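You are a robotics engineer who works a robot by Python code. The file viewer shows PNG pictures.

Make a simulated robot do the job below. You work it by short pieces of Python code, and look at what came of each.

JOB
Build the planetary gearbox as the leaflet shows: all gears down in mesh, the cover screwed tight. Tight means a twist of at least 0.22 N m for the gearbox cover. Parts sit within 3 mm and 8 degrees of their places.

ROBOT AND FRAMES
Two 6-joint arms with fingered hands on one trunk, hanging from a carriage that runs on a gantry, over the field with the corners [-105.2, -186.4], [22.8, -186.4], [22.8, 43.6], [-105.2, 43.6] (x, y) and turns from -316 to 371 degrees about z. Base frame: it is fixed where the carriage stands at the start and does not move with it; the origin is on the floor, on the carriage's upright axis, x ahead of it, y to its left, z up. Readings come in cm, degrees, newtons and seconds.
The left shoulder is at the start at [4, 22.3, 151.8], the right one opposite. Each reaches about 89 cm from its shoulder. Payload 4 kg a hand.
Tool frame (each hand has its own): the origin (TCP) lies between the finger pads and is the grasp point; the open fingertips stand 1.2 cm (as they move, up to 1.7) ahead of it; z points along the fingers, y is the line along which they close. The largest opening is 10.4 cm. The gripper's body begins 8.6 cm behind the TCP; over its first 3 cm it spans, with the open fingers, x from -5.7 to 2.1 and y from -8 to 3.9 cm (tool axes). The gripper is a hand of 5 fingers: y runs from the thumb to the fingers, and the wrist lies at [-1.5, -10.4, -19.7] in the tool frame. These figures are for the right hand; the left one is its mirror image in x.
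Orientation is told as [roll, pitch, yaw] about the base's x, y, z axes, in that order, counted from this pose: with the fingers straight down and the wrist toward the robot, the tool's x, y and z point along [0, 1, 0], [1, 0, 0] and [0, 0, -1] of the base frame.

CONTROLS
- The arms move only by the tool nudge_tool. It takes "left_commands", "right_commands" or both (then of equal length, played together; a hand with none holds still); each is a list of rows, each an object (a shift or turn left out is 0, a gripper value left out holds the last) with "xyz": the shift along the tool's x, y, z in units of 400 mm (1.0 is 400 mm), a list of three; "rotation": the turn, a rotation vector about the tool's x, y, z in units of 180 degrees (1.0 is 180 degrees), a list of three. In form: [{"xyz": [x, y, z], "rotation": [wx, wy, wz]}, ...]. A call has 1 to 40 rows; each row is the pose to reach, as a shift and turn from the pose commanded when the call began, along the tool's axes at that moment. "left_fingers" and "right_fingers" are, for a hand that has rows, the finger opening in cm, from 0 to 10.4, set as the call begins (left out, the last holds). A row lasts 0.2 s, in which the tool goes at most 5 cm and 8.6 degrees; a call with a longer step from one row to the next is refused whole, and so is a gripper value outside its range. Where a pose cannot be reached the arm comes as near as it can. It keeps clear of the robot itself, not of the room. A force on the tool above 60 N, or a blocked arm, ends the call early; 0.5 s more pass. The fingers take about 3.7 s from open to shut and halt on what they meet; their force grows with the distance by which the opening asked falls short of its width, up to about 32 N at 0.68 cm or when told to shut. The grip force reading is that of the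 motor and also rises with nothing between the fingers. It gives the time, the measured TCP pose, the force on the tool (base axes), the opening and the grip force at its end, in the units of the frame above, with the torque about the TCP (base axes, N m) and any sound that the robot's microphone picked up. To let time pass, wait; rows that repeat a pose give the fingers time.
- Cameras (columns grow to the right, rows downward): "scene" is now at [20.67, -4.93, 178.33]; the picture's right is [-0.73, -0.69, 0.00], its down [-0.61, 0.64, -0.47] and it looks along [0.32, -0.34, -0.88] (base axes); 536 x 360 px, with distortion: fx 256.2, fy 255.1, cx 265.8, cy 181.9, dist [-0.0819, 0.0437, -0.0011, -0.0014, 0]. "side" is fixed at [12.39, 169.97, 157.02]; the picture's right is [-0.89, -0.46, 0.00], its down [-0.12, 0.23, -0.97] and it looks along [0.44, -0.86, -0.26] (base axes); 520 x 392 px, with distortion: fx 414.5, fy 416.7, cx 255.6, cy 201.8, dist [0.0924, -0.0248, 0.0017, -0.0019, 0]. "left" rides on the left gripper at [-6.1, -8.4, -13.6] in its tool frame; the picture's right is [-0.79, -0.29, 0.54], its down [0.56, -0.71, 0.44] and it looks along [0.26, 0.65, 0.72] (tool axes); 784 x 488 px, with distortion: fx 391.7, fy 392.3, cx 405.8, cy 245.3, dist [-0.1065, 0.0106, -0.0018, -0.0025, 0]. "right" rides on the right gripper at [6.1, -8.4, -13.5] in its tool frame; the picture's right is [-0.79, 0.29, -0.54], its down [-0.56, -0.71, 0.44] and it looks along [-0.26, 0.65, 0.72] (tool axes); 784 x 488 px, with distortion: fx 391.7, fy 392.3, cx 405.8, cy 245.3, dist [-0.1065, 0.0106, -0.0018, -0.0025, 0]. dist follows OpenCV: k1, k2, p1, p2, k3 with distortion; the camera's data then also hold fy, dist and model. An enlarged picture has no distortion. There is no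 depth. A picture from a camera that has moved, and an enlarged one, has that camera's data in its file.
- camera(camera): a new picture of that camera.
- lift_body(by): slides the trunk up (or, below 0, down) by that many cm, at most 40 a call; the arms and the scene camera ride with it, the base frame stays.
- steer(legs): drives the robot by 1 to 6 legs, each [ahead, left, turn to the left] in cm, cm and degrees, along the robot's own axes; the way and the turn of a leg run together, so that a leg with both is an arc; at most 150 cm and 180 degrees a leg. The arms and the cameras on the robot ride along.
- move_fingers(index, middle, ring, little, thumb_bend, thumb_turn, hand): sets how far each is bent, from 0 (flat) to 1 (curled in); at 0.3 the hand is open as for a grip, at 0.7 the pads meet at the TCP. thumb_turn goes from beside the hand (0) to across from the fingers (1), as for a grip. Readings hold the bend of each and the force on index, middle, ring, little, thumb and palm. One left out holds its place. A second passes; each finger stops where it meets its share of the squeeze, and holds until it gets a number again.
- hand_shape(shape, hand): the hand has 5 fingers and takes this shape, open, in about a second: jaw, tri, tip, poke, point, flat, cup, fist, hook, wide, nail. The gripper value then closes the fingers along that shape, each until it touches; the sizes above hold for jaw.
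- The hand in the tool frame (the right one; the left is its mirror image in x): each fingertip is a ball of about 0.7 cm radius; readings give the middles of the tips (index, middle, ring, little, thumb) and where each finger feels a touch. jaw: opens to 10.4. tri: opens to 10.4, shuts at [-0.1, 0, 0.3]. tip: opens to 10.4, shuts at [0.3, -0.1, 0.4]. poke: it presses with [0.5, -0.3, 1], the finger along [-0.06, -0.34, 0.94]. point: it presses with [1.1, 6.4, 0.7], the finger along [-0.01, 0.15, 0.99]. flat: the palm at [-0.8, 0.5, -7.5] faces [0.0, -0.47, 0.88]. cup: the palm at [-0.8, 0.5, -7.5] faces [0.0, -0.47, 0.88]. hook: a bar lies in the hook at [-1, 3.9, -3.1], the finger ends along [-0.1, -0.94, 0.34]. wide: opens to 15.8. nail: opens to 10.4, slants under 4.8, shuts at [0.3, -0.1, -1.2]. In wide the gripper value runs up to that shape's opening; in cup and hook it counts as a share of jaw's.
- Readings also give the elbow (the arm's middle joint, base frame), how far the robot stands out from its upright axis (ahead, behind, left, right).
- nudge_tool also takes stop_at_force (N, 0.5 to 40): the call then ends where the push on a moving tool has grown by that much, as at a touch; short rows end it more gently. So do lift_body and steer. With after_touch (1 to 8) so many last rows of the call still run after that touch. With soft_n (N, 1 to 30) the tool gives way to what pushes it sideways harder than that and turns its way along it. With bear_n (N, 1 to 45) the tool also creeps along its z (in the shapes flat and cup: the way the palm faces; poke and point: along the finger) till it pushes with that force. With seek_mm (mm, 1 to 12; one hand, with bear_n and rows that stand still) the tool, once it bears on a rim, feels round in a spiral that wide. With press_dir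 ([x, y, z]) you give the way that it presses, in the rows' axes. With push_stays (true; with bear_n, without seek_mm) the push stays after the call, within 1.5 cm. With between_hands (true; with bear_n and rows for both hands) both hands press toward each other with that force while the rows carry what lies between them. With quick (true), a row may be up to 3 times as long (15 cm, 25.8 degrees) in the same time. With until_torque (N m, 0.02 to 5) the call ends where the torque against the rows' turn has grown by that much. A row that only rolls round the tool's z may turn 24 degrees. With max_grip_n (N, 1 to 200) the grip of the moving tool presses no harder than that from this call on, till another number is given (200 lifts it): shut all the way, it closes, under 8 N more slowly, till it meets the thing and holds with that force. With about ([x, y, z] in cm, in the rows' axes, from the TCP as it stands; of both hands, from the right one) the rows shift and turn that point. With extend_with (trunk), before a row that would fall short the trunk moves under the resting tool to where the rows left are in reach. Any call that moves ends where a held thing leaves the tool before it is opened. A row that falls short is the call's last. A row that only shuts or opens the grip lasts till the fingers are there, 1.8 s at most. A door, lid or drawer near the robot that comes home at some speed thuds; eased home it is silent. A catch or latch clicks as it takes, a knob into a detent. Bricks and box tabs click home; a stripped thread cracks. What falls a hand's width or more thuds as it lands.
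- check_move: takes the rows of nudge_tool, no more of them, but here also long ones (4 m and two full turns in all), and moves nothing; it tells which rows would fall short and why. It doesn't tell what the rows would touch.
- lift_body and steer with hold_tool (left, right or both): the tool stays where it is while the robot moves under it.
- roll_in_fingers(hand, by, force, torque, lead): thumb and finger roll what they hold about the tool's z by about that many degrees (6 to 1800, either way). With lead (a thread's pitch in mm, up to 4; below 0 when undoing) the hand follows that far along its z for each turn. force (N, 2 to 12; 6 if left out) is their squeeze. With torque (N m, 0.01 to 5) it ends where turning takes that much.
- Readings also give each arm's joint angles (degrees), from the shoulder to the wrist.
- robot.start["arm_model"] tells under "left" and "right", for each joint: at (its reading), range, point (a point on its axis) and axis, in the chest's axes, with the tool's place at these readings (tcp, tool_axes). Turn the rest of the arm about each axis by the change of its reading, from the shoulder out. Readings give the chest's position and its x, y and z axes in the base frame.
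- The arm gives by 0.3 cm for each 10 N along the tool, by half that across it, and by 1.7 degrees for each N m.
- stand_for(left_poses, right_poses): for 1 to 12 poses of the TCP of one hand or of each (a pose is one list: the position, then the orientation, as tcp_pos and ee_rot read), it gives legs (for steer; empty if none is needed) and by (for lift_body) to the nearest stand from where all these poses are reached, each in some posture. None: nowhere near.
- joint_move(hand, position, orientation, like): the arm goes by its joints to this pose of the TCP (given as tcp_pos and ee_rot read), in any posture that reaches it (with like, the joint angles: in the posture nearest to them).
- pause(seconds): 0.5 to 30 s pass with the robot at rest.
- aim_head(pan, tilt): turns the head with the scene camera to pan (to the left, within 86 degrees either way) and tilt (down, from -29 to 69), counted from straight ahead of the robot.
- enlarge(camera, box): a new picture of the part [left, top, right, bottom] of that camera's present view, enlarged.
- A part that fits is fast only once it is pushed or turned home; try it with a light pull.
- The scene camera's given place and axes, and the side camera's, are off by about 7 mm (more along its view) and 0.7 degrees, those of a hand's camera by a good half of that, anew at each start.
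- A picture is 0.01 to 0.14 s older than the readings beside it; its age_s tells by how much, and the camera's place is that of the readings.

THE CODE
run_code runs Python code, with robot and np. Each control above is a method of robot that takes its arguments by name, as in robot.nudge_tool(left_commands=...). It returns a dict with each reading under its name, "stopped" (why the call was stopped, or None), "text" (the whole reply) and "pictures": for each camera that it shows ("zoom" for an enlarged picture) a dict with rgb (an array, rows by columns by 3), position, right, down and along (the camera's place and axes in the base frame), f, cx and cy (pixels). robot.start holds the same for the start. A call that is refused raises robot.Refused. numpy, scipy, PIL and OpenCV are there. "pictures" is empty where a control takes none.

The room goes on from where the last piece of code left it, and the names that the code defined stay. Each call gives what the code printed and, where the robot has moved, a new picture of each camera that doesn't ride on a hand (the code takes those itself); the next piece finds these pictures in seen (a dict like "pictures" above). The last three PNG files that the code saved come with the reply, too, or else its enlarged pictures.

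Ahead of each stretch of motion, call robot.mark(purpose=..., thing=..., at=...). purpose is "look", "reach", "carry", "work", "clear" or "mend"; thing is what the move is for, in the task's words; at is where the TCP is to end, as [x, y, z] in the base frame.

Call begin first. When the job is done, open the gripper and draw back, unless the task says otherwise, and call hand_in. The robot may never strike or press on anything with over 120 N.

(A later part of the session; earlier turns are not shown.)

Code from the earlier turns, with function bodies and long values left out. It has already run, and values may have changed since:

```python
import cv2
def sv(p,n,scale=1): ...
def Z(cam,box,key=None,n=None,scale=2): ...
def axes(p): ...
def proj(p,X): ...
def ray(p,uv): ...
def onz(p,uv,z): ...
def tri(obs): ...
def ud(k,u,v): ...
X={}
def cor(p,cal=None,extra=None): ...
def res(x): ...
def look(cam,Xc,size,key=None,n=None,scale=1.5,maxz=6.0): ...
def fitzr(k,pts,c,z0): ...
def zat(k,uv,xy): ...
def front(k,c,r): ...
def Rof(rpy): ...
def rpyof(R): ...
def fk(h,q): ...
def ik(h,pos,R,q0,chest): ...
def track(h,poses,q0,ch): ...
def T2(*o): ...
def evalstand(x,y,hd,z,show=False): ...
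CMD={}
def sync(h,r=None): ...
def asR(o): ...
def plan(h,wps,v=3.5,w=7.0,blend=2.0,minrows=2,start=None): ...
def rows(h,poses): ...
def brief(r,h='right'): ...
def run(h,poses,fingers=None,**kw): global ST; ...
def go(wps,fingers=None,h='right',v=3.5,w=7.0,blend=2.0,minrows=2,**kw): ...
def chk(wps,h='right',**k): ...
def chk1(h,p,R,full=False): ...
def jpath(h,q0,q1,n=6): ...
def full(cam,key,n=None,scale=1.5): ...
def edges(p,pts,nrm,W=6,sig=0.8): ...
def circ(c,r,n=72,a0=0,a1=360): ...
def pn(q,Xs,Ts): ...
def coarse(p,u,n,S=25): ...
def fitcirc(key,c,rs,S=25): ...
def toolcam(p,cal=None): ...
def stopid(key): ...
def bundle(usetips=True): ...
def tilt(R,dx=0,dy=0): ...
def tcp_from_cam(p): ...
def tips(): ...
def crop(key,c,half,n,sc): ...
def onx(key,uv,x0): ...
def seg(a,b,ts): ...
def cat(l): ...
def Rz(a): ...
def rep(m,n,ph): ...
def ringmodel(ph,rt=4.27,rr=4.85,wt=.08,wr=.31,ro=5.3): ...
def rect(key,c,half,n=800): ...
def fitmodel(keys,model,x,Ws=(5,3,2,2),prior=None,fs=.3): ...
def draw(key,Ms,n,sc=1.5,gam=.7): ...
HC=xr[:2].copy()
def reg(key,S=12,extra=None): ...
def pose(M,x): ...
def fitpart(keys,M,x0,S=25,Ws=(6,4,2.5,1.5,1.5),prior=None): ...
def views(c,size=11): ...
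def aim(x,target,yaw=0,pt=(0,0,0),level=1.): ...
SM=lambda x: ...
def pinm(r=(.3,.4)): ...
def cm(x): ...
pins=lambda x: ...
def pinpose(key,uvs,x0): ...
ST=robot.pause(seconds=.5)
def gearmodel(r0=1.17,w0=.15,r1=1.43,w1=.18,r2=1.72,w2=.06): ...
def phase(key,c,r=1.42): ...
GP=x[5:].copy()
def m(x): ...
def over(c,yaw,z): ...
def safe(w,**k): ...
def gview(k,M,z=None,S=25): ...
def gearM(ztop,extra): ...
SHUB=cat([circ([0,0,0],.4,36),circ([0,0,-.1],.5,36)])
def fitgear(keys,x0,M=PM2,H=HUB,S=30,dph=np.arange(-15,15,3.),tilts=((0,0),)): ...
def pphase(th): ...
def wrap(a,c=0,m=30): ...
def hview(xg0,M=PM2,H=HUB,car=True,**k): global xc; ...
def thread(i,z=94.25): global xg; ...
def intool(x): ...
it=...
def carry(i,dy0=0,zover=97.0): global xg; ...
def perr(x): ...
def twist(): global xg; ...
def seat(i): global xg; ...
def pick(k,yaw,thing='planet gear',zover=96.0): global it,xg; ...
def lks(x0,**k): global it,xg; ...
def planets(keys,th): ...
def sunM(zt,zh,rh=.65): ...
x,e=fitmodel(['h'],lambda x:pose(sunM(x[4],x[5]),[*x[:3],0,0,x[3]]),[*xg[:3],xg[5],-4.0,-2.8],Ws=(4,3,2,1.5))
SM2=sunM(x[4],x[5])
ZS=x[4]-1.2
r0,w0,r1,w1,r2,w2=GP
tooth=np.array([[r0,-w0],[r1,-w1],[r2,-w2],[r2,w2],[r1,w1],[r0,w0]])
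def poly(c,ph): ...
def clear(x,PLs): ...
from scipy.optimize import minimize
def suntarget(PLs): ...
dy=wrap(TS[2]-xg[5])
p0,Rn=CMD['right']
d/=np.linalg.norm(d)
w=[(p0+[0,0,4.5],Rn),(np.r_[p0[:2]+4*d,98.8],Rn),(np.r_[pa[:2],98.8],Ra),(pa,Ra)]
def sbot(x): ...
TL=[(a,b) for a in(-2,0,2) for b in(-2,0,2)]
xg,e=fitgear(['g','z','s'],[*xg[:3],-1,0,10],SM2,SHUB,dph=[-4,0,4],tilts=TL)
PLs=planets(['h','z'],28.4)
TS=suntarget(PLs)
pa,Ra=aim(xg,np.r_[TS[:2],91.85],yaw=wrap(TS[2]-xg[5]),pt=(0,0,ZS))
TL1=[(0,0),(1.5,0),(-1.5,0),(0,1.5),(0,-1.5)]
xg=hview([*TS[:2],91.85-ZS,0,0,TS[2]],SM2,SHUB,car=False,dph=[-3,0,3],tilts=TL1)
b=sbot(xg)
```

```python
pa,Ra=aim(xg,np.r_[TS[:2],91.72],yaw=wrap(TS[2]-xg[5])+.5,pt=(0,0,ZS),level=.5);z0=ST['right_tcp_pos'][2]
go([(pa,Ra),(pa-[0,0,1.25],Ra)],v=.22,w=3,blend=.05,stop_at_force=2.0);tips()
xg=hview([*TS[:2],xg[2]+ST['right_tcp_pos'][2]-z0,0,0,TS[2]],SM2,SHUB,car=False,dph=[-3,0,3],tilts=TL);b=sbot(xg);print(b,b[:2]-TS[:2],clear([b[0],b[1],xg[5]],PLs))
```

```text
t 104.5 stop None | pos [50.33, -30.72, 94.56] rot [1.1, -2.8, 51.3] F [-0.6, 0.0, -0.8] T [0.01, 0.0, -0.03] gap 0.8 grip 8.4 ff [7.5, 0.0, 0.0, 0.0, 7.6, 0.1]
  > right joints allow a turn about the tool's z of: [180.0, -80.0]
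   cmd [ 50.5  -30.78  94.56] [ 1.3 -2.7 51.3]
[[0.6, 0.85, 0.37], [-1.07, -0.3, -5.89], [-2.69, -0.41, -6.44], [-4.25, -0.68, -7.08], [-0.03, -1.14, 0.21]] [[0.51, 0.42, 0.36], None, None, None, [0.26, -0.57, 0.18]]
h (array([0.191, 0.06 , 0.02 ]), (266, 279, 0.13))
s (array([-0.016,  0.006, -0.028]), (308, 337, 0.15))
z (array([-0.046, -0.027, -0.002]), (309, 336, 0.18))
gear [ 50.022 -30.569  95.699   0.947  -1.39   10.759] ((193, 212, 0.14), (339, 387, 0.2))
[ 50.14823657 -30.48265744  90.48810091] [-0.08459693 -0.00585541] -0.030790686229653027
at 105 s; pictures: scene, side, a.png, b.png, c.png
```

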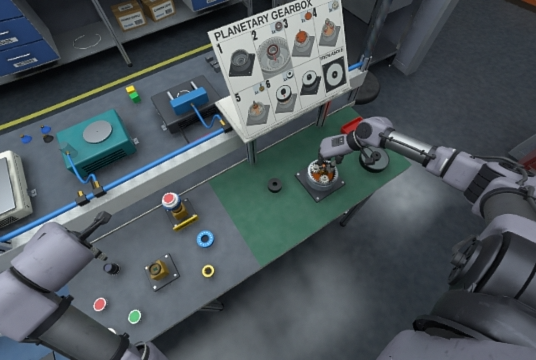

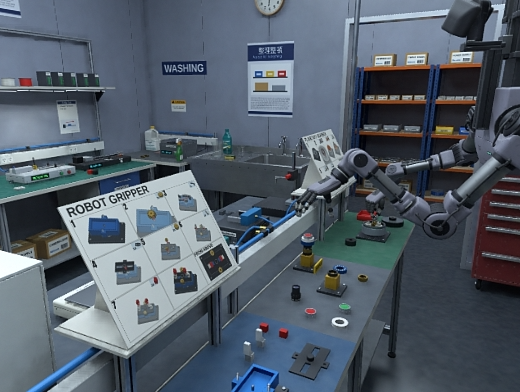

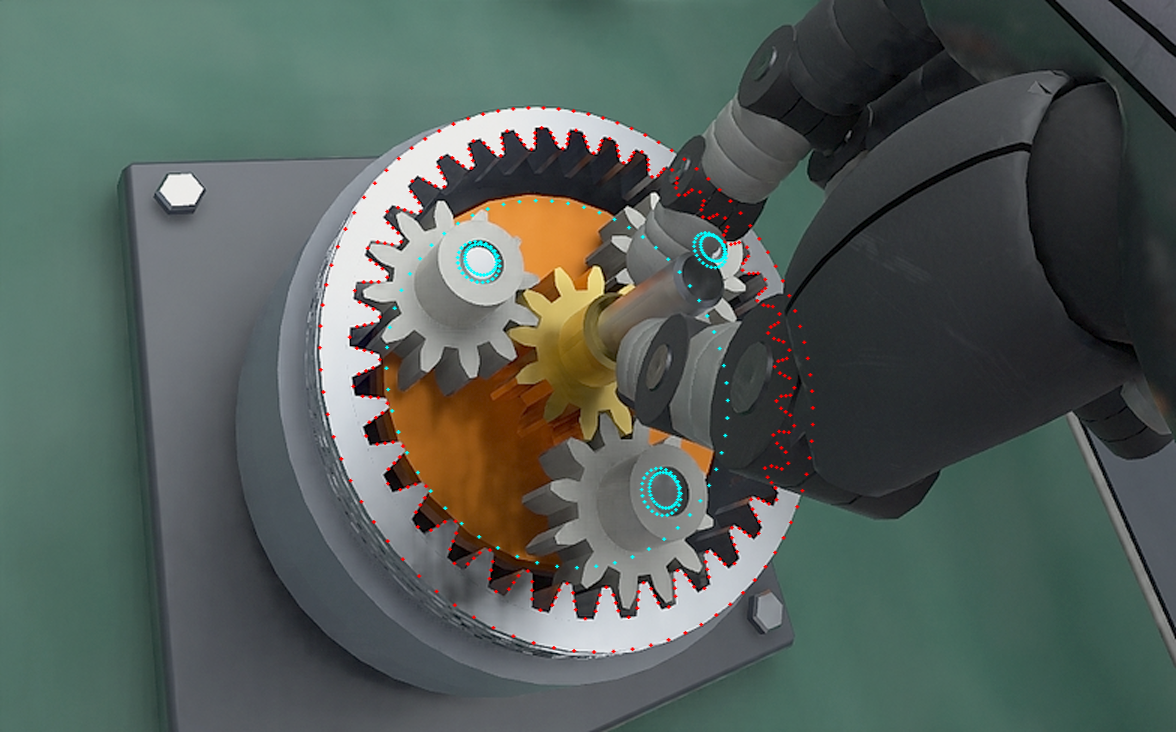

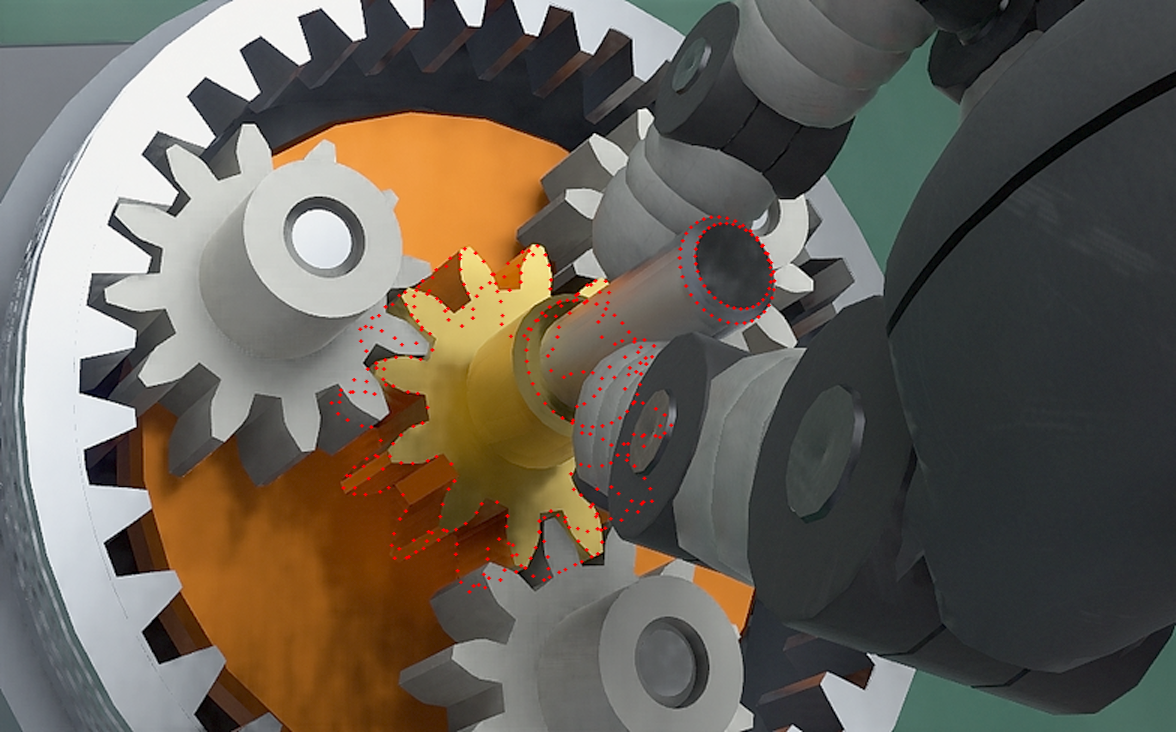

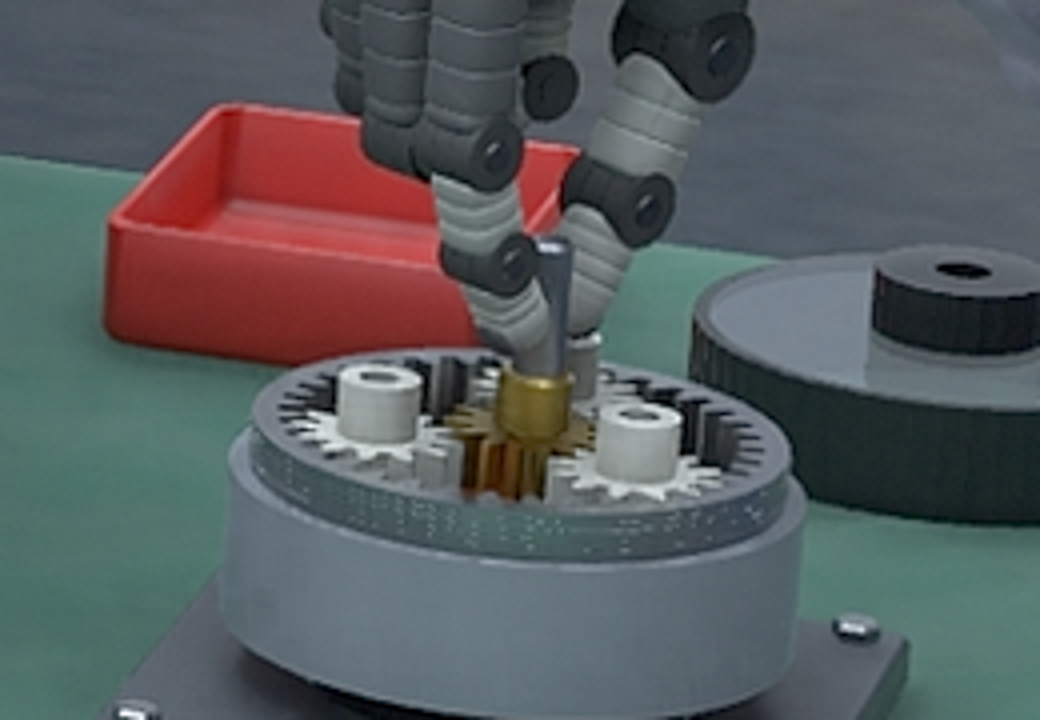

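```python
pa,Ra=aim(xg,np.r_[HC,95.6-1.5],pt=(0,0,-1.5),level=0)
go([(pa,Ra)],v=.2);tips()
xg=hview([*HC,95.6,0,0,xg[5]],SM2,SHUB,car=False,dph=[-3,0,3],tilts=TL1);b=sbot(xg);print(b,b[:2]-HC)
if np.linalg.norm(b[:2]-HC)<.14:
    robot.mark(purpose='clear',thing='sun gear',at=(pa+[0,0,4]).round(1).tolist())
    run('right',[CMD['right']],fingers=2.2)
    xg=hview([*b[:2],95.59,0,0,xg[5]],SM2,SHUB,car=False,dph=[-9,-6,-3,0,3,6]);b=sbot(xg);print(b,b[:2]-HC)
```

```text
t 105.5 stop None | pos [50.57, -30.69, 94.51] rot [1.3, -2.9, 51.2] F [0.3, 0.3, -1.5] T [0.0, 0.02, 0.03] gap 0.8 grip 8.4 ff [7.6, 0.1, 0.0, 0.0, 7.6, 0.0]
  > right joints allow a turn about the tool's z of: [180.0, -80.0]
   cmd [ 50.76 -30.67  94.46] [ 1.3 -2.7 51.3]
[[0.6, 0.85, 0.37], [-1.07, -0.3, -5.89], [-2.69, -0.41, -6.44], [-4.25, -0.68, -7.08], [-0.03, -1.14, 0.21]] [[0.54, 0.43, 0.42], None, None, None, [0.19, -0.59, 0.18]]
h (array([ 0.193, -0.001, -0.008]), (227, 282, 0.26))
s (array([-0.016,  0.006, -0.027]), (295, 322, 0.15))
z (array([-0.049, -0.018, -0.008]), (315, 346, 0.19))
gear [ 50.352 -30.57   95.678   1.164   0.294  10.975] ((192, 214, 0.12), (355, 419, 0.21))
[ 50.32474581 -30.46366656  90.46570155] [ 0.00628975 -0.03736827]
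t 107.1 stop None | pos [50.57, -30.69, 94.51] rot [1.3, -2.9, 51.4] F [0.0, 0.8, 0.8] T [0.02, -0.02, 0.0] gap 2.29 grip 0.0 ff [0.0, 0.1, 0.0, 0.0, 0.0, 0.0]
  > right joints allow a turn about the tool's z of: [180.0, -80.0]
   cmd [ 50.76 -30.67  94.46] [ 1.3 -2.7 51.3]
h (array([ 0.189, -0.002, -0.001]), (227, 282, 0.26))
s (array([-0.015,  0.006, -0.026]), (286, 318, 0.15))
z (array([-0.057, -0.022, -0.008]), (322, 345, 0.17))
gear [ 50.35  -30.535  95.596   0.126   0.095   9.256] ((187, 207, 0.11), (344, 403, 0.19))
[ 50.34172578 -30.52345174  90.38249978] [ 0.02326971 -0.09715344]
at 107 s; pictures: scene, side, a.png, b.png, c.png
```

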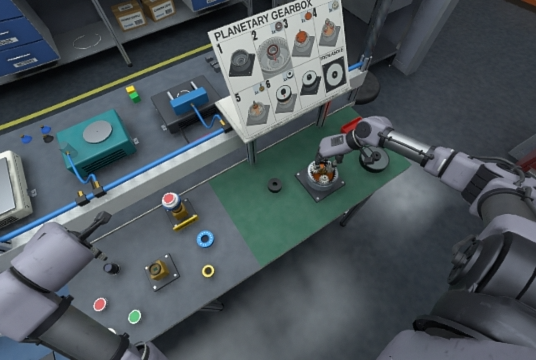

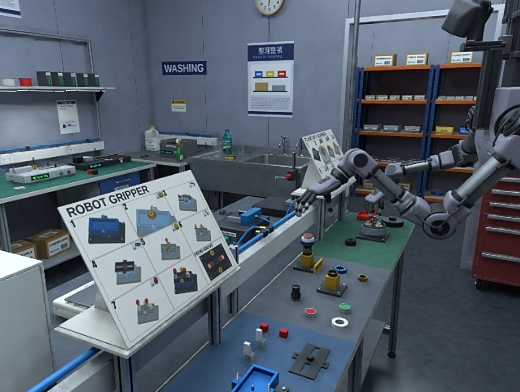

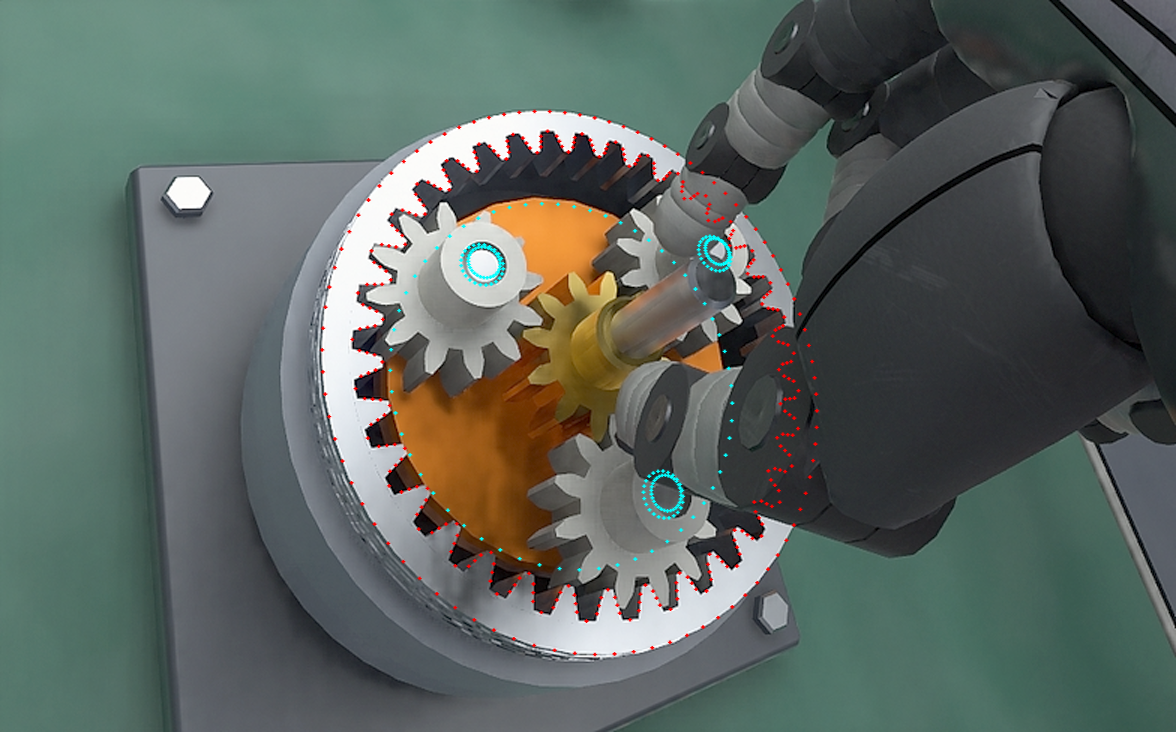

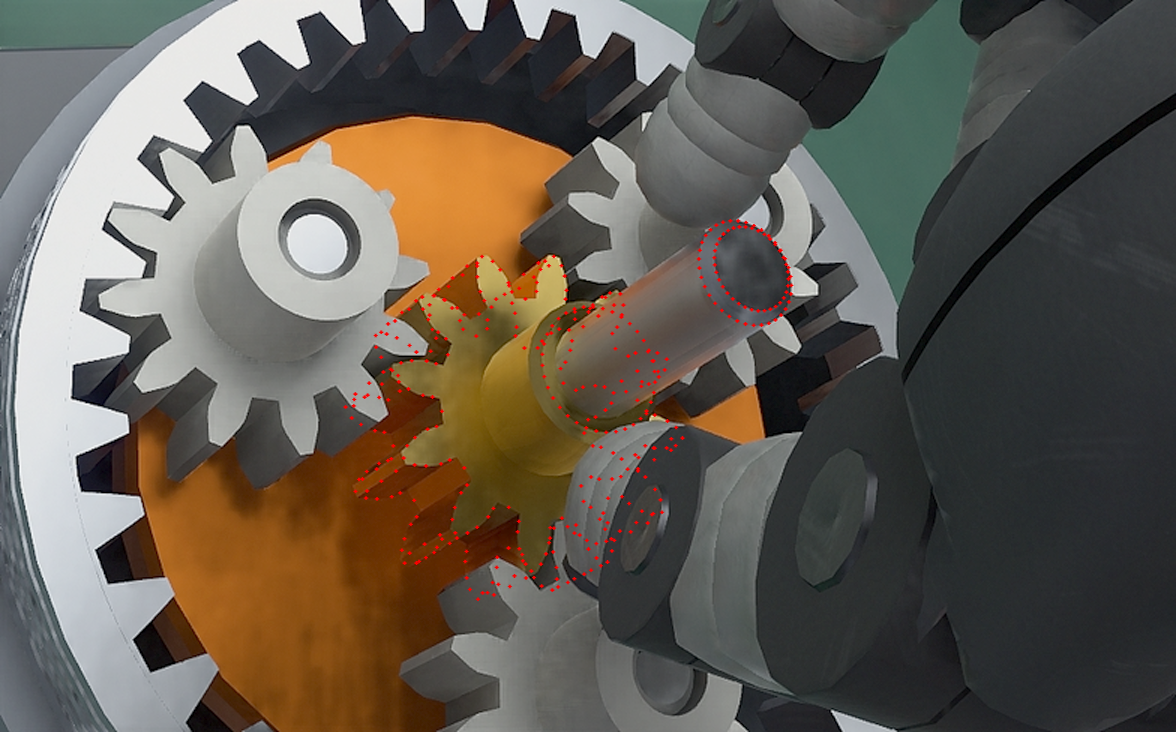

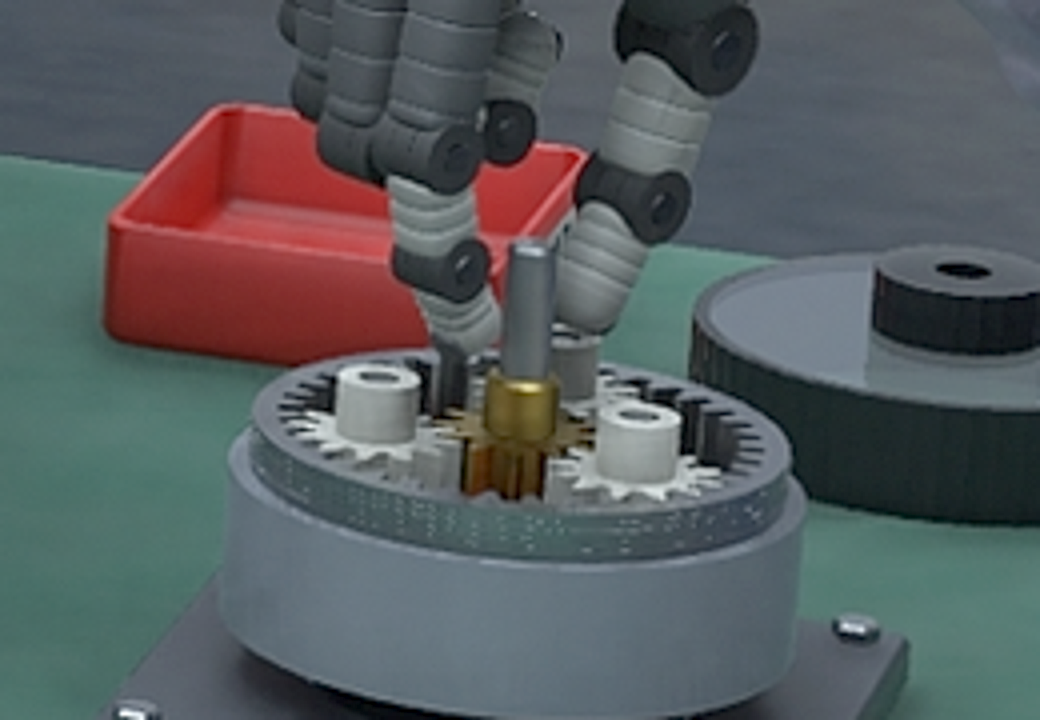

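```python
SUN=xg.copy()
cv_=X['cover'].copy()
look('scene',(cv_+np.r_[HC,90])/2,5,'z');print(reg('z'));look('side',(cv_+np.r_[HC,90])/2,5,'s');print(reg('s'))
def covM(x): return cat([circ([0,0,0],x[0],36),circ([0,0,0],x[1],60),circ([0,0,x[2]],x[3],90),circ([0,0,x[2]],x[4],90),circ([0,0,x[5]],x[4],90),circ([0,0,x[6]],x[1],60)])
x,e=fitmodel(['z','s','zi','s1'],lambda x:pose(covM(x[3:]),[*x[:3],0,0]),[*cv_,.6,1.87,-1.6,5.5,5.9,-4.1,-1.6],Ws=(3,2,1.5,1.5));print(x.round(3),e)
CVP=x[3:].copy();CV=covM(CVP);cv_=x[:3].copy()
crop('z',cv_-[0,0,2],(120,100),None,4);draw('zc',[pose(CV,[*cv_,0,0])[0]],'a',1,1);crop('s',cv_-[0,0,2],(100,60),None,5);draw('sc',[pose(CV,[*cv_,0,0])[0]],'b',1,1)
Rc=np.array(ST['chest axes']).T;ch=np.array(ST['chest position']);print(ch)
def jtrack(ps,every=1):
    q=np.array(ST['right_joint angles'])
    for i,(p,R) in enumerate(ps):
        q,e,m=ik('right',Rc.T@(p-ch),Rc.T@R,q,np.zeros(3))
        if i%every==0 or i==len(ps)-1: print(p.round(1),rpyof(R).round(0),q.round(0),round(e,2),round(m))
p0,Rn=CMD['right']
for yaw in(15,-20,-35):
    w=[(p0+[0,0,4.5],Rn),(cv_+[0,0,8],yaw),(cv_-[0,0,.3],yaw)];print(yaw);jtrack(plan('right',w),4);chk(w)
```

```text
(array([-0.071, -0.023, -0.013]), (322, 343, 0.16))
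(array([-0.024, -0.001, -0.012]), (308, 329, 0.13))
[ 45.366 -53.923  89.087   0.591   1.87   -1.393   5.655   5.657  -4.109  -1.397] (1043, 1199, 0.2)
[  0.93  10.82 144.82]
15
[ 50.8 -30.7  95.6] [ 1. -3. 51.] [-14.  60.   0.  89.  94. -48. -55.] 0.0 52
[ 48.6 -40.1  98.2] [ 1. -2. 37.] [-35.  82.   0.  84. 131. -28. -65.] 0.0 31
[ 45.6 -53.1  96.9] [ 0. -0. 16.] [-35.  79.   0.  64. 141. -30. -68.] 0.0 23
[ 45.4 -53.9  88.8] [ 0.  0. 15.] [ -6.  59.   0.  43. 112. -43. -71.] 0.0 41
every row is in reach
right fingertips at the last pose, as now bent (base frame): [[46.7, -52.8, 88.4], [45.1, -55.0, 93.6], [45.3, -56.6, 94.4], [45.5, -58.2, 95.0], [43.4, -54.4, 88.5]]
-20
[ 50.8 -30.7  95.6] [ 1. -3. 51.] [-14.  60.   0.  89.  94. -48. -55.] 0.0 52
[ 49.2 -37.4  98.4] [ 1. -2. 31.] [-41.  87.   0.  92. 126. -15. -50.] 0.0 25
[ 47.1 -46.3  97.7] [ 1. -1.  3.] [ -59.   98.    0.   73.  208.  -12. -101.] 0.2 -44
[ 45.4 -53.9  93.9] [  0.   0. -20.] [-88. 111.   0.  78. 133.  26.  13.] 0.0 -22
[ 45.4 -53.9  88.8] [  0.   0. -20.] [-111.  125.    0.   67.  134.   37.   34.] 0.0 -45
right hand would fall short: row 8, 9, 10, 11, 12, 13, 14, 15, 16 (row 8: joint 4 at its end (1 is at the shoulder); short by 2.3 cm and 7.0 degrees; another posture of the arm reaches the last pose; with extend_with the robot looks for a place from which the rows are in reach)
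right fingertips at the last pose, as now bent (base frame): [[47.1, -53.8, 88.4], [44.6, -54.7, 93.6], [43.7, -56.1, 94.4], [43.0, -57.6, 95.0], [43.5, -53.3, 88.5]]
-35
[ 50.8 -30.7  95.6] [ 1. -3. 51.] [-14.  60.   0.  89.  94. -48. -55.] 0.0 52
[ 49.4 -36.4  98.5] [ 1. -2. 30.] [-42.  86.   0.  95. 117. -13. -41.] 0.0 24
[ 47.7 -43.8  97.9] [ 1. -1.  3.] [ -57.   98.    0.   77.  210.   -8. -103.] 0.39 -46
[ 46.  -51.2  97.3] [  0.  -0. -25.] [-58.  96.   0.  72. 217.   5. -89.] 0.47 -53
[ 45.4 -53.9  89.6] [  0.   0. -35.] [-105.  126.    0.   70.  154.   30.   26.] 0.0 -39
[ 45.4 -53.9  88.8] [  0.   0. -35.] [-108.  127.    0.   68.  153.   30.   30.] 0.0 -42
right hand would fall short: row 8, 9, 10, 11, 12, 13, 14, 15, 16, 17, 18 (row 8: joint 4 at its end (1 is at the shoulder); short by 2.0 cm and 7.0 degrees; another posture of the arm reaches the last pose; with extend_with the robot looks for a place from which the rows are in reach)
right fingertips at the last pose, as now bent (base frame): [[47.1, -54.3, 88.4], [44.4, -54.5, 93.6], [43.2, -55.6, 94.4], [42.1, -56.8, 95.0], [43.7, -52.8, 88.5]]
at 107 s; pictures: scene, side, a.png, b.png
```

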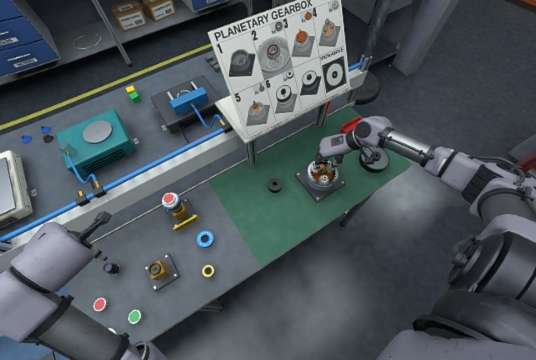

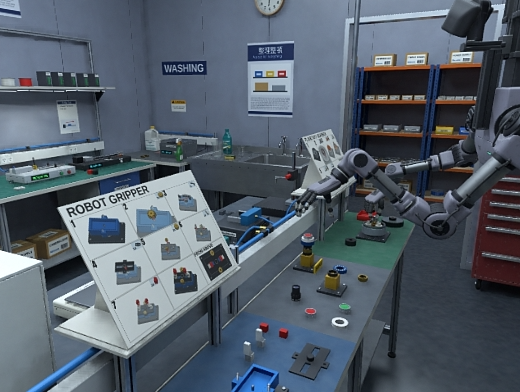

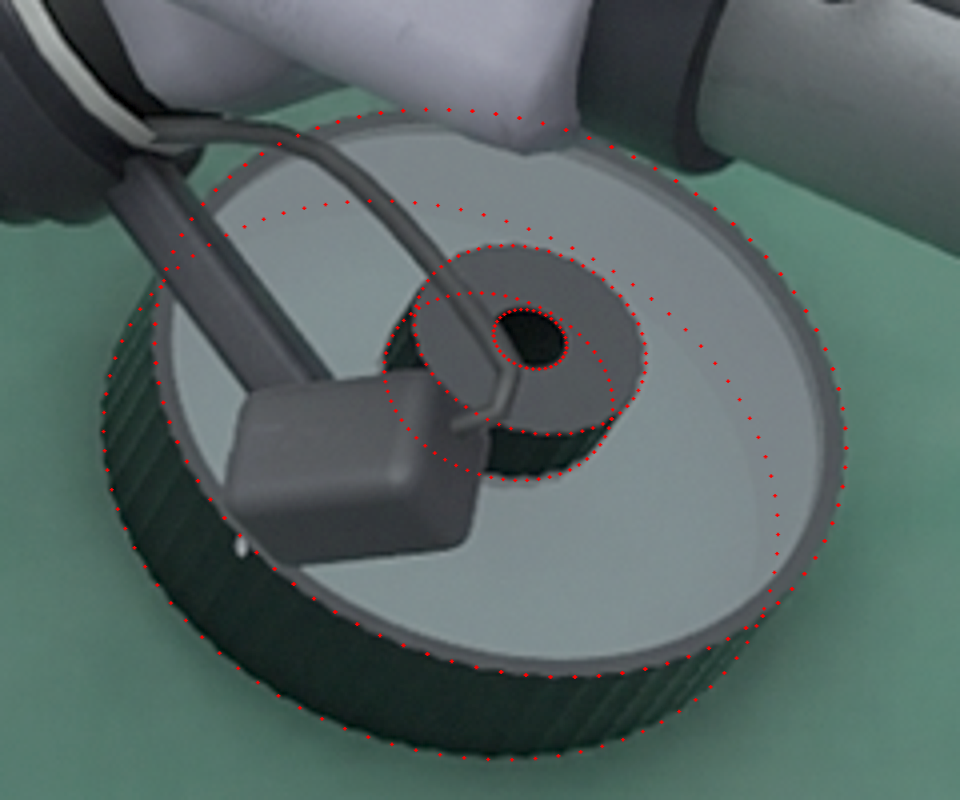

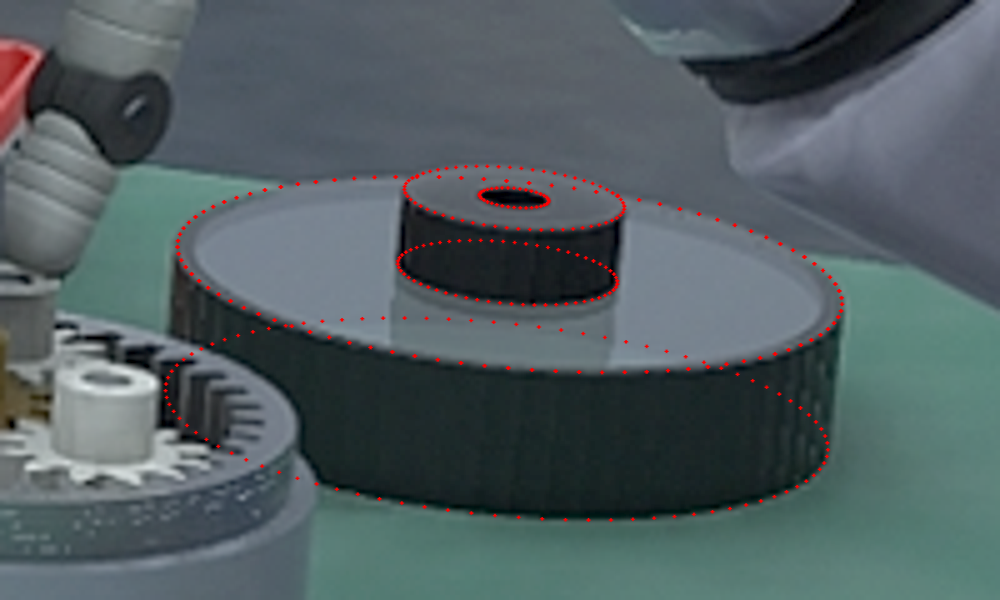

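```python
def standtrack(x,y,hd,z,seq,q=(0,10,0,80,10,-50,0)):
    q=np.array(q,float)
    for p,yaw in seq:
        q,e,m=ik('right',Rz(hd).T@(np.array(p)-[x,y,z]),Rz(hd).T@Rof([0,0,yaw]),q,np.zeros(3));print('  ',np.round(p),yaw,q.round(0),round(e,2),round(m))
H=lambda z:np.r_[HC,z]
seq=[(cv_+[0,0,10],41),(cv_,45),(cv_+[0,0,12],55),((cv_+H(113))/2,70),(H(101),90)]+[(H(95),a) for a in(100,70,40,10,-20,-50,-80,-100)]
for st in[(4,-4.2,3,144.8),(2,-6,0,144.8),(0,-6,5,144.8),(4,-4.2,3,152)]:
    print(st,Rz(st[2])@Rc.T@(p0-ch)+[st[0],st[1],st[3]]);standtrack(*st,seq)
```

```text
(4, -4.2, 3, 144.8) [ 45.55318298 -53.97140717  94.44104727]
   [ 45. -54.  99.] 41 [-21.  69.   0.  97.  94. -43. -47.] 0.0 45
   [ 45. -54.  89.] 45 [ -5.  48.   0.  77.  84. -57. -66.] 0.0 58
   [ 45. -54. 101.] 55 [-14.  69.   0.  93. 102. -56. -63.] 0.0 51
   [ 48. -42. 101.] 70 [ -0.  48.   0. 102.  80. -78. -59.] 0.0 37
   [ 50. -30. 101.] 90 [  14.   22.    0.  100.   62. -104.  -70.] 0.0 11
   [ 50. -30.  95.] 100 [  16.   17.    0.   87.   55. -105.  -88.] 0.0 10
   [ 50. -30.  95.] 70 [  6.  20.   0.  99.  54. -87. -60.] 0.0 28
   [ 50. -30.  95.] 40 [ -2.  17.   0. 107.  37. -73. -32.] 0.0 37
   [ 50. -30.  95.] 10 [ -6.   6.   0. 110.   9. -67.  -5.] 0.0 29
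   [ 50. -30.  95.] -20 [ -5.  -5.   0. 106. -19. -67.  23.] 0.0 18
   [ 50. -30.  95.] -50 [ -0. -11.   0.  97. -41. -74.  54.] 0.0 12
   [ 50. -30.  95.] -80 [  7. -13.   0.  86. -50. -89.  83.] 0.0 10
   [ 50. -30.  95.] -100 [  13.  -12.    0.   78.  -48. -101.  101.] 0.0 11
(2, -6, 0, 144.8) [ 40.8914016  -57.87792275  94.44104727]
   [ 45. -54.  99.] 41 [ -5.  54.   0.  95.  78. -59. -44.] 0.0 49
   [ 45. -54.  89.] 45 [  4.  40.   0.  75.  73. -63. -65.] 0.0 52
   [ 45. -54. 101.] 55 [  1.  54.   0.  92.  85. -71. -59.] 0.0 44
   [ 48. -42. 101.] 70 [ 10.  35.   0.  98.  69. -89. -61.] 0.0 26
   [ 50. -30. 101.] 90 [  21.   13.    0.   93.   52. -109.  -74.] 0.0 6
   [ 50. -30.  95.] 100 [  23.   10.    0.   79.   47. -107.  -92.] 0.0 8
   [ 50. -30.  95.] 70 [ 13.  12.   0.  92.  46. -91. -64.] 0.0 24
   [ 50. -30.  95.] 40 [  5.   8.   0. 102.  31. -77. -38.] 0.0 31
   [ 50. -30.  95.] 10 [  1.  -2.   0. 104.   5. -68. -11.] 0.0 21
   [ 50. -30.  95.] -20 [  1. -11.   0.  99. -23. -65.  20.] 0.0 12
   [ 50. -30.  95.] -50 [  5. -16.   0.  90. -45. -71.  54.] 0.0 7
   [ 50. -30.  95.] -80 [ 12. -17.   0.  78. -54. -87.  84.] 0.0 6
   [ 50. -30.  95.] -100 [ 19. -16.   0.  70. -51. -99. 103.] 0.0 7
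(0, -6, 5, 144.8) [ 43.26486696 -54.2909026   94.44104727]
   [ 45. -54.  99.] 41 [-13.  63.   0.  95.  86. -49. -43.] 0.0 49
   [ 45. -54.  89.] 45 [ -0.  45.   0.  74.  80. -58. -64.] 0.0 57
   [ 45. -54. 101.] 55 [ -7.  63.   0.  91.  94. -62. -59.] 0.0 53
   [ 48. -42. 101.] 70 [  6.  43.   0.  98.  75. -82. -59.] 0.0 33
   [ 50. -30. 101.] 90 [  19.   20.    0.   94.   58. -104.  -71.] 0.0 11
   [ 50. -30.  95.] 100 [  22.   16.    0.   79.   53. -104.  -89.] 0.0 11
   [ 50. -30.  95.] 70 [ 11.  18.   0.  93.  51. -86. -61.] 0.0 29
   [ 50. -30.  95.] 40 [  3.  15.   0. 102.  34. -73. -32.] 0.0 38
   [ 50. -30.  95.] 10 [ -0.   5.   0. 104.   8. -67.  -4.] 0.0 28
   [ 50. -30.  95.] -20 [  1.  -5.   0. 100. -20. -67.  26.] 0.0 18
   [ 50. -30.  95.] -50 [  5. -10.   0.  91. -41. -75.  58.] 0.0 13
   [ 50. -30.  95.] -80 [ 13. -12.   0.  79. -48. -90.  86.] 0.0 11
   [ 50. -30.  95.] -100 [  20.  -11.    0.   70.  -46. -101.  105.] 0.0 12
(4, -4.2, 3, 152) [ 45.55318298 -53.97140717 101.64104727]
   [ 45. -54.  99.] 41 [-11.  53.   0.  85.  84. -52. -56.] 0.0 55
   [ 45. -54.  89.] 45 [  6.  39.   0.  56.  81. -58. -82.] 0.0 54
   [ 45. -54. 101.] 55 [ -6.  54.   0.  82.  90. -63. -70.] 0.0 52
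   [ 48. -42. 101.] 70 [  2.  39.   0.  91.  73. -78. -69.] 0.0 37
   [ 50. -30. 101.] 90 [ 13.  18.   0.  89.  55. -98. -81.] 0.0 17
   [ 50. -30.  95.] 100 [ 18.  14.   0.  72.  50. -97. -99.] 0.0 18
   [ 50. -30.  95.] 70 [  7.  17.   0.  85.  51. -79. -71.] 0.0 36
   [ 50. -30.  95.] 40 [ -1.  13.   0.  95.  37. -64. -41.] 0.0 36
   [ 50. -30.  95.] 10 [ -6.   5.   0.  97.  10. -55.  -8.] 0.0 28
   [ 50. -30.  95.] -20 [ -5.  -4.   0.  92. -21. -53.  29.] 0.0 19
   [ 50. -30.  95.] -50 [ -1.  -9.   0.  84. -42. -64.  64.] 0.0 14
   [ 50. -30.  95.] -80 [  7. -11.   0.  73. -49. -80.  93.] 0.0 12
   [ 50. -30.  95.] -100 [ 14. -11.   0.  65. -46. -92. 110.] 0.0 12
at 107 s; pictures: none, as the robot has not moved
```

```python
p0,Rn=CMD['right']
go([(p0+[0,0,4.2],Rn)],v=1.8)
robot.mark(purpose='reach',thing='gearbox cover',at=(cv_-[0,0,.05]).round(1).tolist())
ST=robot.steer(legs=[[-1.6,-12.7,-7.4]]);brief(ST);print(ST['chest position'],ST['robot x, y, heading'],ST['left_tcp_pos'])
assert not ST['stopped']
ST=robot.hand_shape(shape='tri',hand='right');brief(ST);sync('right');sync('left')
Rc=np.array(ST['chest axes']).T;ch=np.array(ST['chest position'])
w=[(cv_+[0,0,5],48),(cv_+[0,0,1.9],48)];safe(w,v=1.3)
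go(w,v=1.3,fingers=5.0,max_grip_n=16);tips()
CV=cat([circ([0,0,0],CVP[0],48),circ([0,0,0],CVP[1],48),circ([0,0,CVP[2]],CVP[4],120),circ([0,0,CVP[5]],CVP[4],120)])
look('right',cv_-[0,0,1.5],13,'h');xv,e=fitpart(['h'],CV,[*cv_,0,0]);it=intool(xv);print(xv.round(2),e,it.round(2));draw('h',[pose(CV,xv)[0]],'a')
look('scene',np.r_[HC,92],5,'z');print(reg('z'));look('side',np.r_[HC,92],5,'s');print(reg('s'))
PLs=planets(['z','s'],28.6)
x,e=fitmodel(['z','s'],lambda x:pose(SM2,[*x[:3],0,0,x[3]]),[*SUN[:3],SUN[5]],Ws=(3,2,1.5));print(x.round(3),e)
crop('z',np.r_[HC,92],(110,100),'b',4)
```

```text
t 108.4 stop None | pos [50.81, -30.6, 98.74] rot [1.3, -2.8, 51.3] F [-0.8, 0.2, -0.6] T [0.04, 0.02, -0.01] gap 2.3 grip 0.1 ff [0.0, 0.1, 0.0, 0.0, 0.0, 0.0]
  > right joints allow a turn about the tool's z of: [10.0, -70.0]
   cmd [ 50.76 -30.67  98.66] [ 1.3 -2.7 51.3]
t 109.9 stop None | pos [45.81, -49.01, 98.65] rot [1.2, -2.8, 44.3] F [0.2, 0.1, 0.6] T [0.0, -0.03, 0.0] gap 2.3 grip 0.0 ff [0.0, 0.0, 0.1, 0.0, 0.0, 0.1]
[1.44, -1.58, 144.78] [1.22, -1.78, 6.2] [60.37, 20.02, 114.94]
t 110.8 stop None | pos [45.79, -49.04, 98.63] rot [1.2, -2.8, 44.3] F [0.8, 0.5, 0.8] T [0.01, 0.02, -0.02] gap 9.48 grip 0.2 ff [0.1, 0.1, 0.0, 0.0, 0.0, 0.0]
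t 114.4 stop None | pos [45.53, -53.73, 91.15] rot [-0.1, 0.1, 48.0] F [0.0, 0.3, -0.1] T [0.02, -0.01, -0.02] gap 5.0 grip 0.0 ff [0.1, 0.0, 0.0, 0.0, 0.0, 0.1]
  > right joints allow a turn about the tool's z of: [230.0, -50.0]
   cmd [ 45.37 -53.92  90.99] [ 0.  0. 48.]
[[0.8, 3.15, 0.41], [-1.07, 3.14, 0.37], [-2.63, -0.69, -5.5], [-4.26, -1.07, -6.26], [0.03, -3.26, 0.2]] None
[ 45.49 -54.03  89.2   -0.4    0.6 ] (94, 120, 0.15) [-0.24 -0.27  1.86]
(array([-0.029,  0.008, -0.013]), (403, 424, 0.16))
(array([-0.016,  0.006, -0.028]), (308, 334, 0.15))
0 [ 52.926 -28.989  92.773 -55.085] (311, 341, 0.2) angle 28.86 ring err 2.9 sun phase 7.81
1 [ 47.683 -28.866  92.779 -60.697] (314, 344, 0.18) angle 149.37 ring err -1.71 sun phase 14.43
2 [ 50.224 -33.445  92.769 -59.135] (241, 271, 0.16) angle -91.8 ring err -2.47 sun phase 10.54
[ 50.335 -30.522  95.601   9.14 ] (338, 405, 0.22)
at 114 s; pictures: scene, side, a.png, b.png
```

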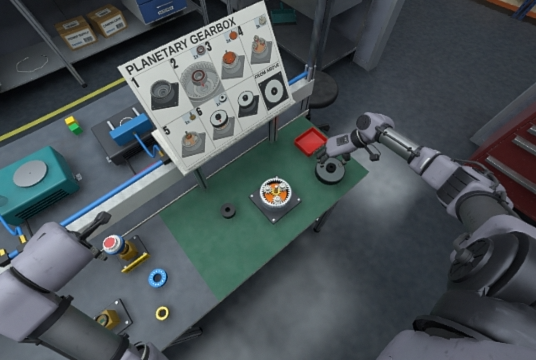

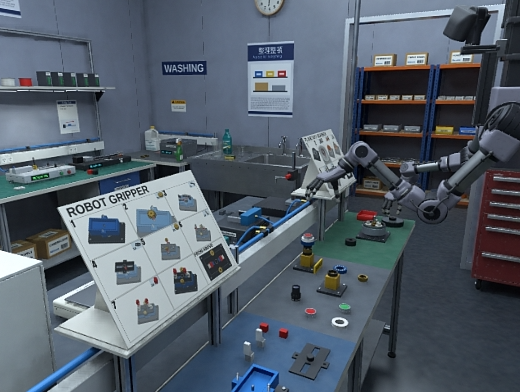

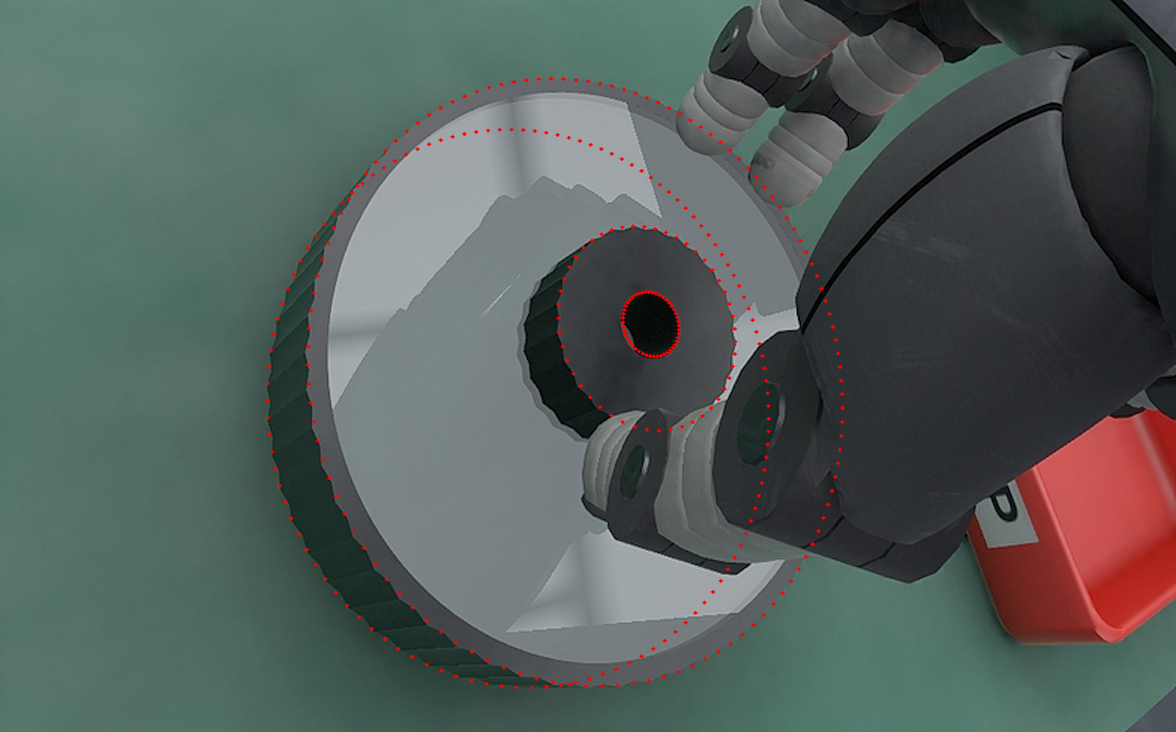

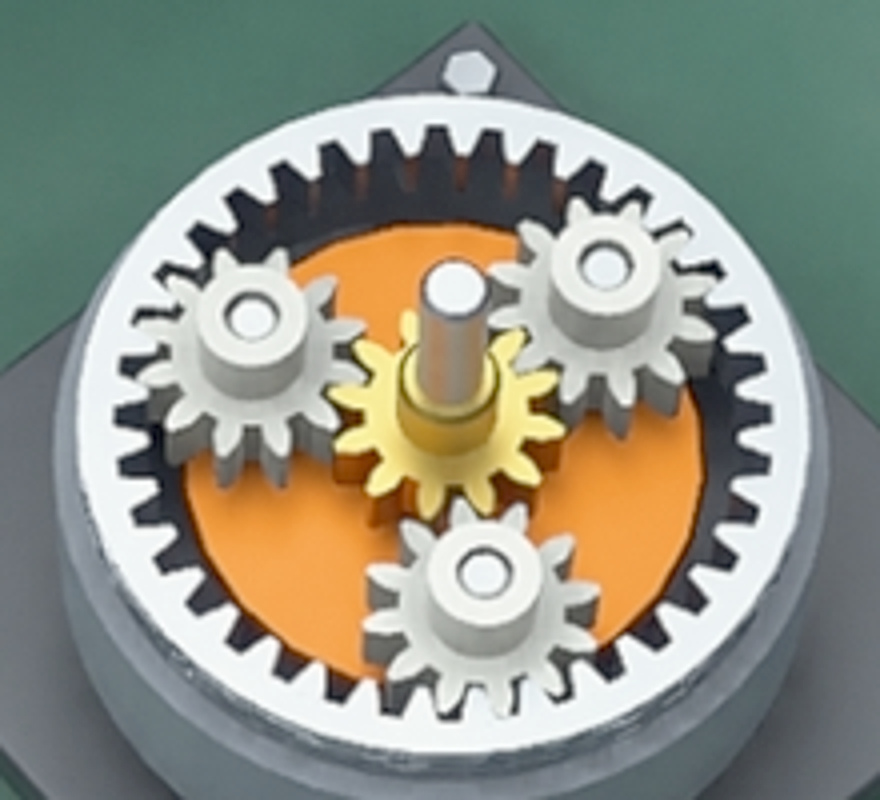

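```python
def covM(x): return cat([circ([0,0,0],x[0],60),circ([0,0,x[1]],x[2],150)])
x,e=fitmodel(['h'],lambda x:pose(covM([x[2],x[3],x[4]]),[x[0],x[1],89.15,0,0]),[*xv[:2],.6,-1.39,5.35],Ws=(6,4,3,2,1.5));print(x.round(3),e)
CVa=covM(x[2:]);CV=cat([CVa,circ([0,0,0],1.87,36),circ([0,0,-1.39],5.66,60),circ([0,0,-4.1],5.66,60)])
def lkc(x0,keys=['h'],S=25):
    global xv,it
    look('right',np.array(x0[:3])-[0,0,1.5],13,'h');xv,e=fitpart(keys,CV,x0,S=S);it=intool(xv);print(xv.round(2),e,it.round(2));draw('h',[pose(CV,xv)[0]],'a');return e
lkc(xv)
p0,Rn=CMD['right'];GT=np.array([-.03,-.05,-.06])
go([(p0+Rn@(it-GT),Rn)],v=.6,stop_at_force=3);tips()
e=lkc(xv);assert e[0]>120
p0,Rn=CMD['right'];d=it-GT
if abs(d[2])<.1 and np.linalg.norm(d[:2])<.18: d=0*d
run('right',[(p0+Rn@d*.8,Rn)]*6,fingers=0,max_grip_n=20);tips()
lkc(xv)
```

```text
[ 45.501 -54.043   0.611  -1.407   5.338] (152, 156, 0.08)
[ 45.49 -54.05  89.17   0.     0.44] (200, 228, 0.15) [-0.25 -0.28  1.89]
t 116.0 stop None | pos [45.32, -53.92, 89.12] rot [-0.1, 0.1, 48.0] F [0.1, -1.0, 0.2] T [0.0, 0.0, 0.01] gap 5.0 grip 0.1 ff [0.1, 0.0, 0.0, 0.0, 0.0, 0.0]
  > right joints allow a turn about the tool's z of: [220.0, -30.0]
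   cmd [ 45.38 -54.24  89.04] [ 0.  0. 48.]
[[0.8, 3.15, 0.41], [-1.07, 3.14, 0.37], [-2.63, -0.69, -5.5], [-4.26, -1.07, -6.26], [0.03, -3.26, 0.2]] None
[ 45.47 -54.07  89.02  -0.03   0.45] (186, 209, 0.13) [-0.16 -0.05 -0.07]
t 118.3 stop None | pos [45.31, -53.9, 89.11] rot [-0.1, 0.0, 48.0] F [0.5, 0.8, -0.3] T [0.03, -0.02, 0.0] gap 2.76 grip 20.2 ff [11.0, 9.9, 0.0, 0.1, 19.9, 0.0]
  > right joints allow a turn about the tool's z of: [220.0, -30.0]
   cmd [ 45.38 -54.24  89.04] [ 0.  0. 48.]
[[0.75, 2.15, 0.44], [-1.02, 2.02, 0.37], [-2.73, -0.67, -6.44], [-4.15, -0.76, -6.94], [0.01, -2.49, 0.35]] [[0.52, 1.75, 0.41], [-0.78, 1.59, 0.45], None, None, [0.01, -1.94, 0.3]]
[ 45.51 -54.05  89.05  -0.31   0.99] (168, 182, 0.16) [-0.19 -0.01 -0.11]
at 118 s; pictures: scene, side, a.png
```

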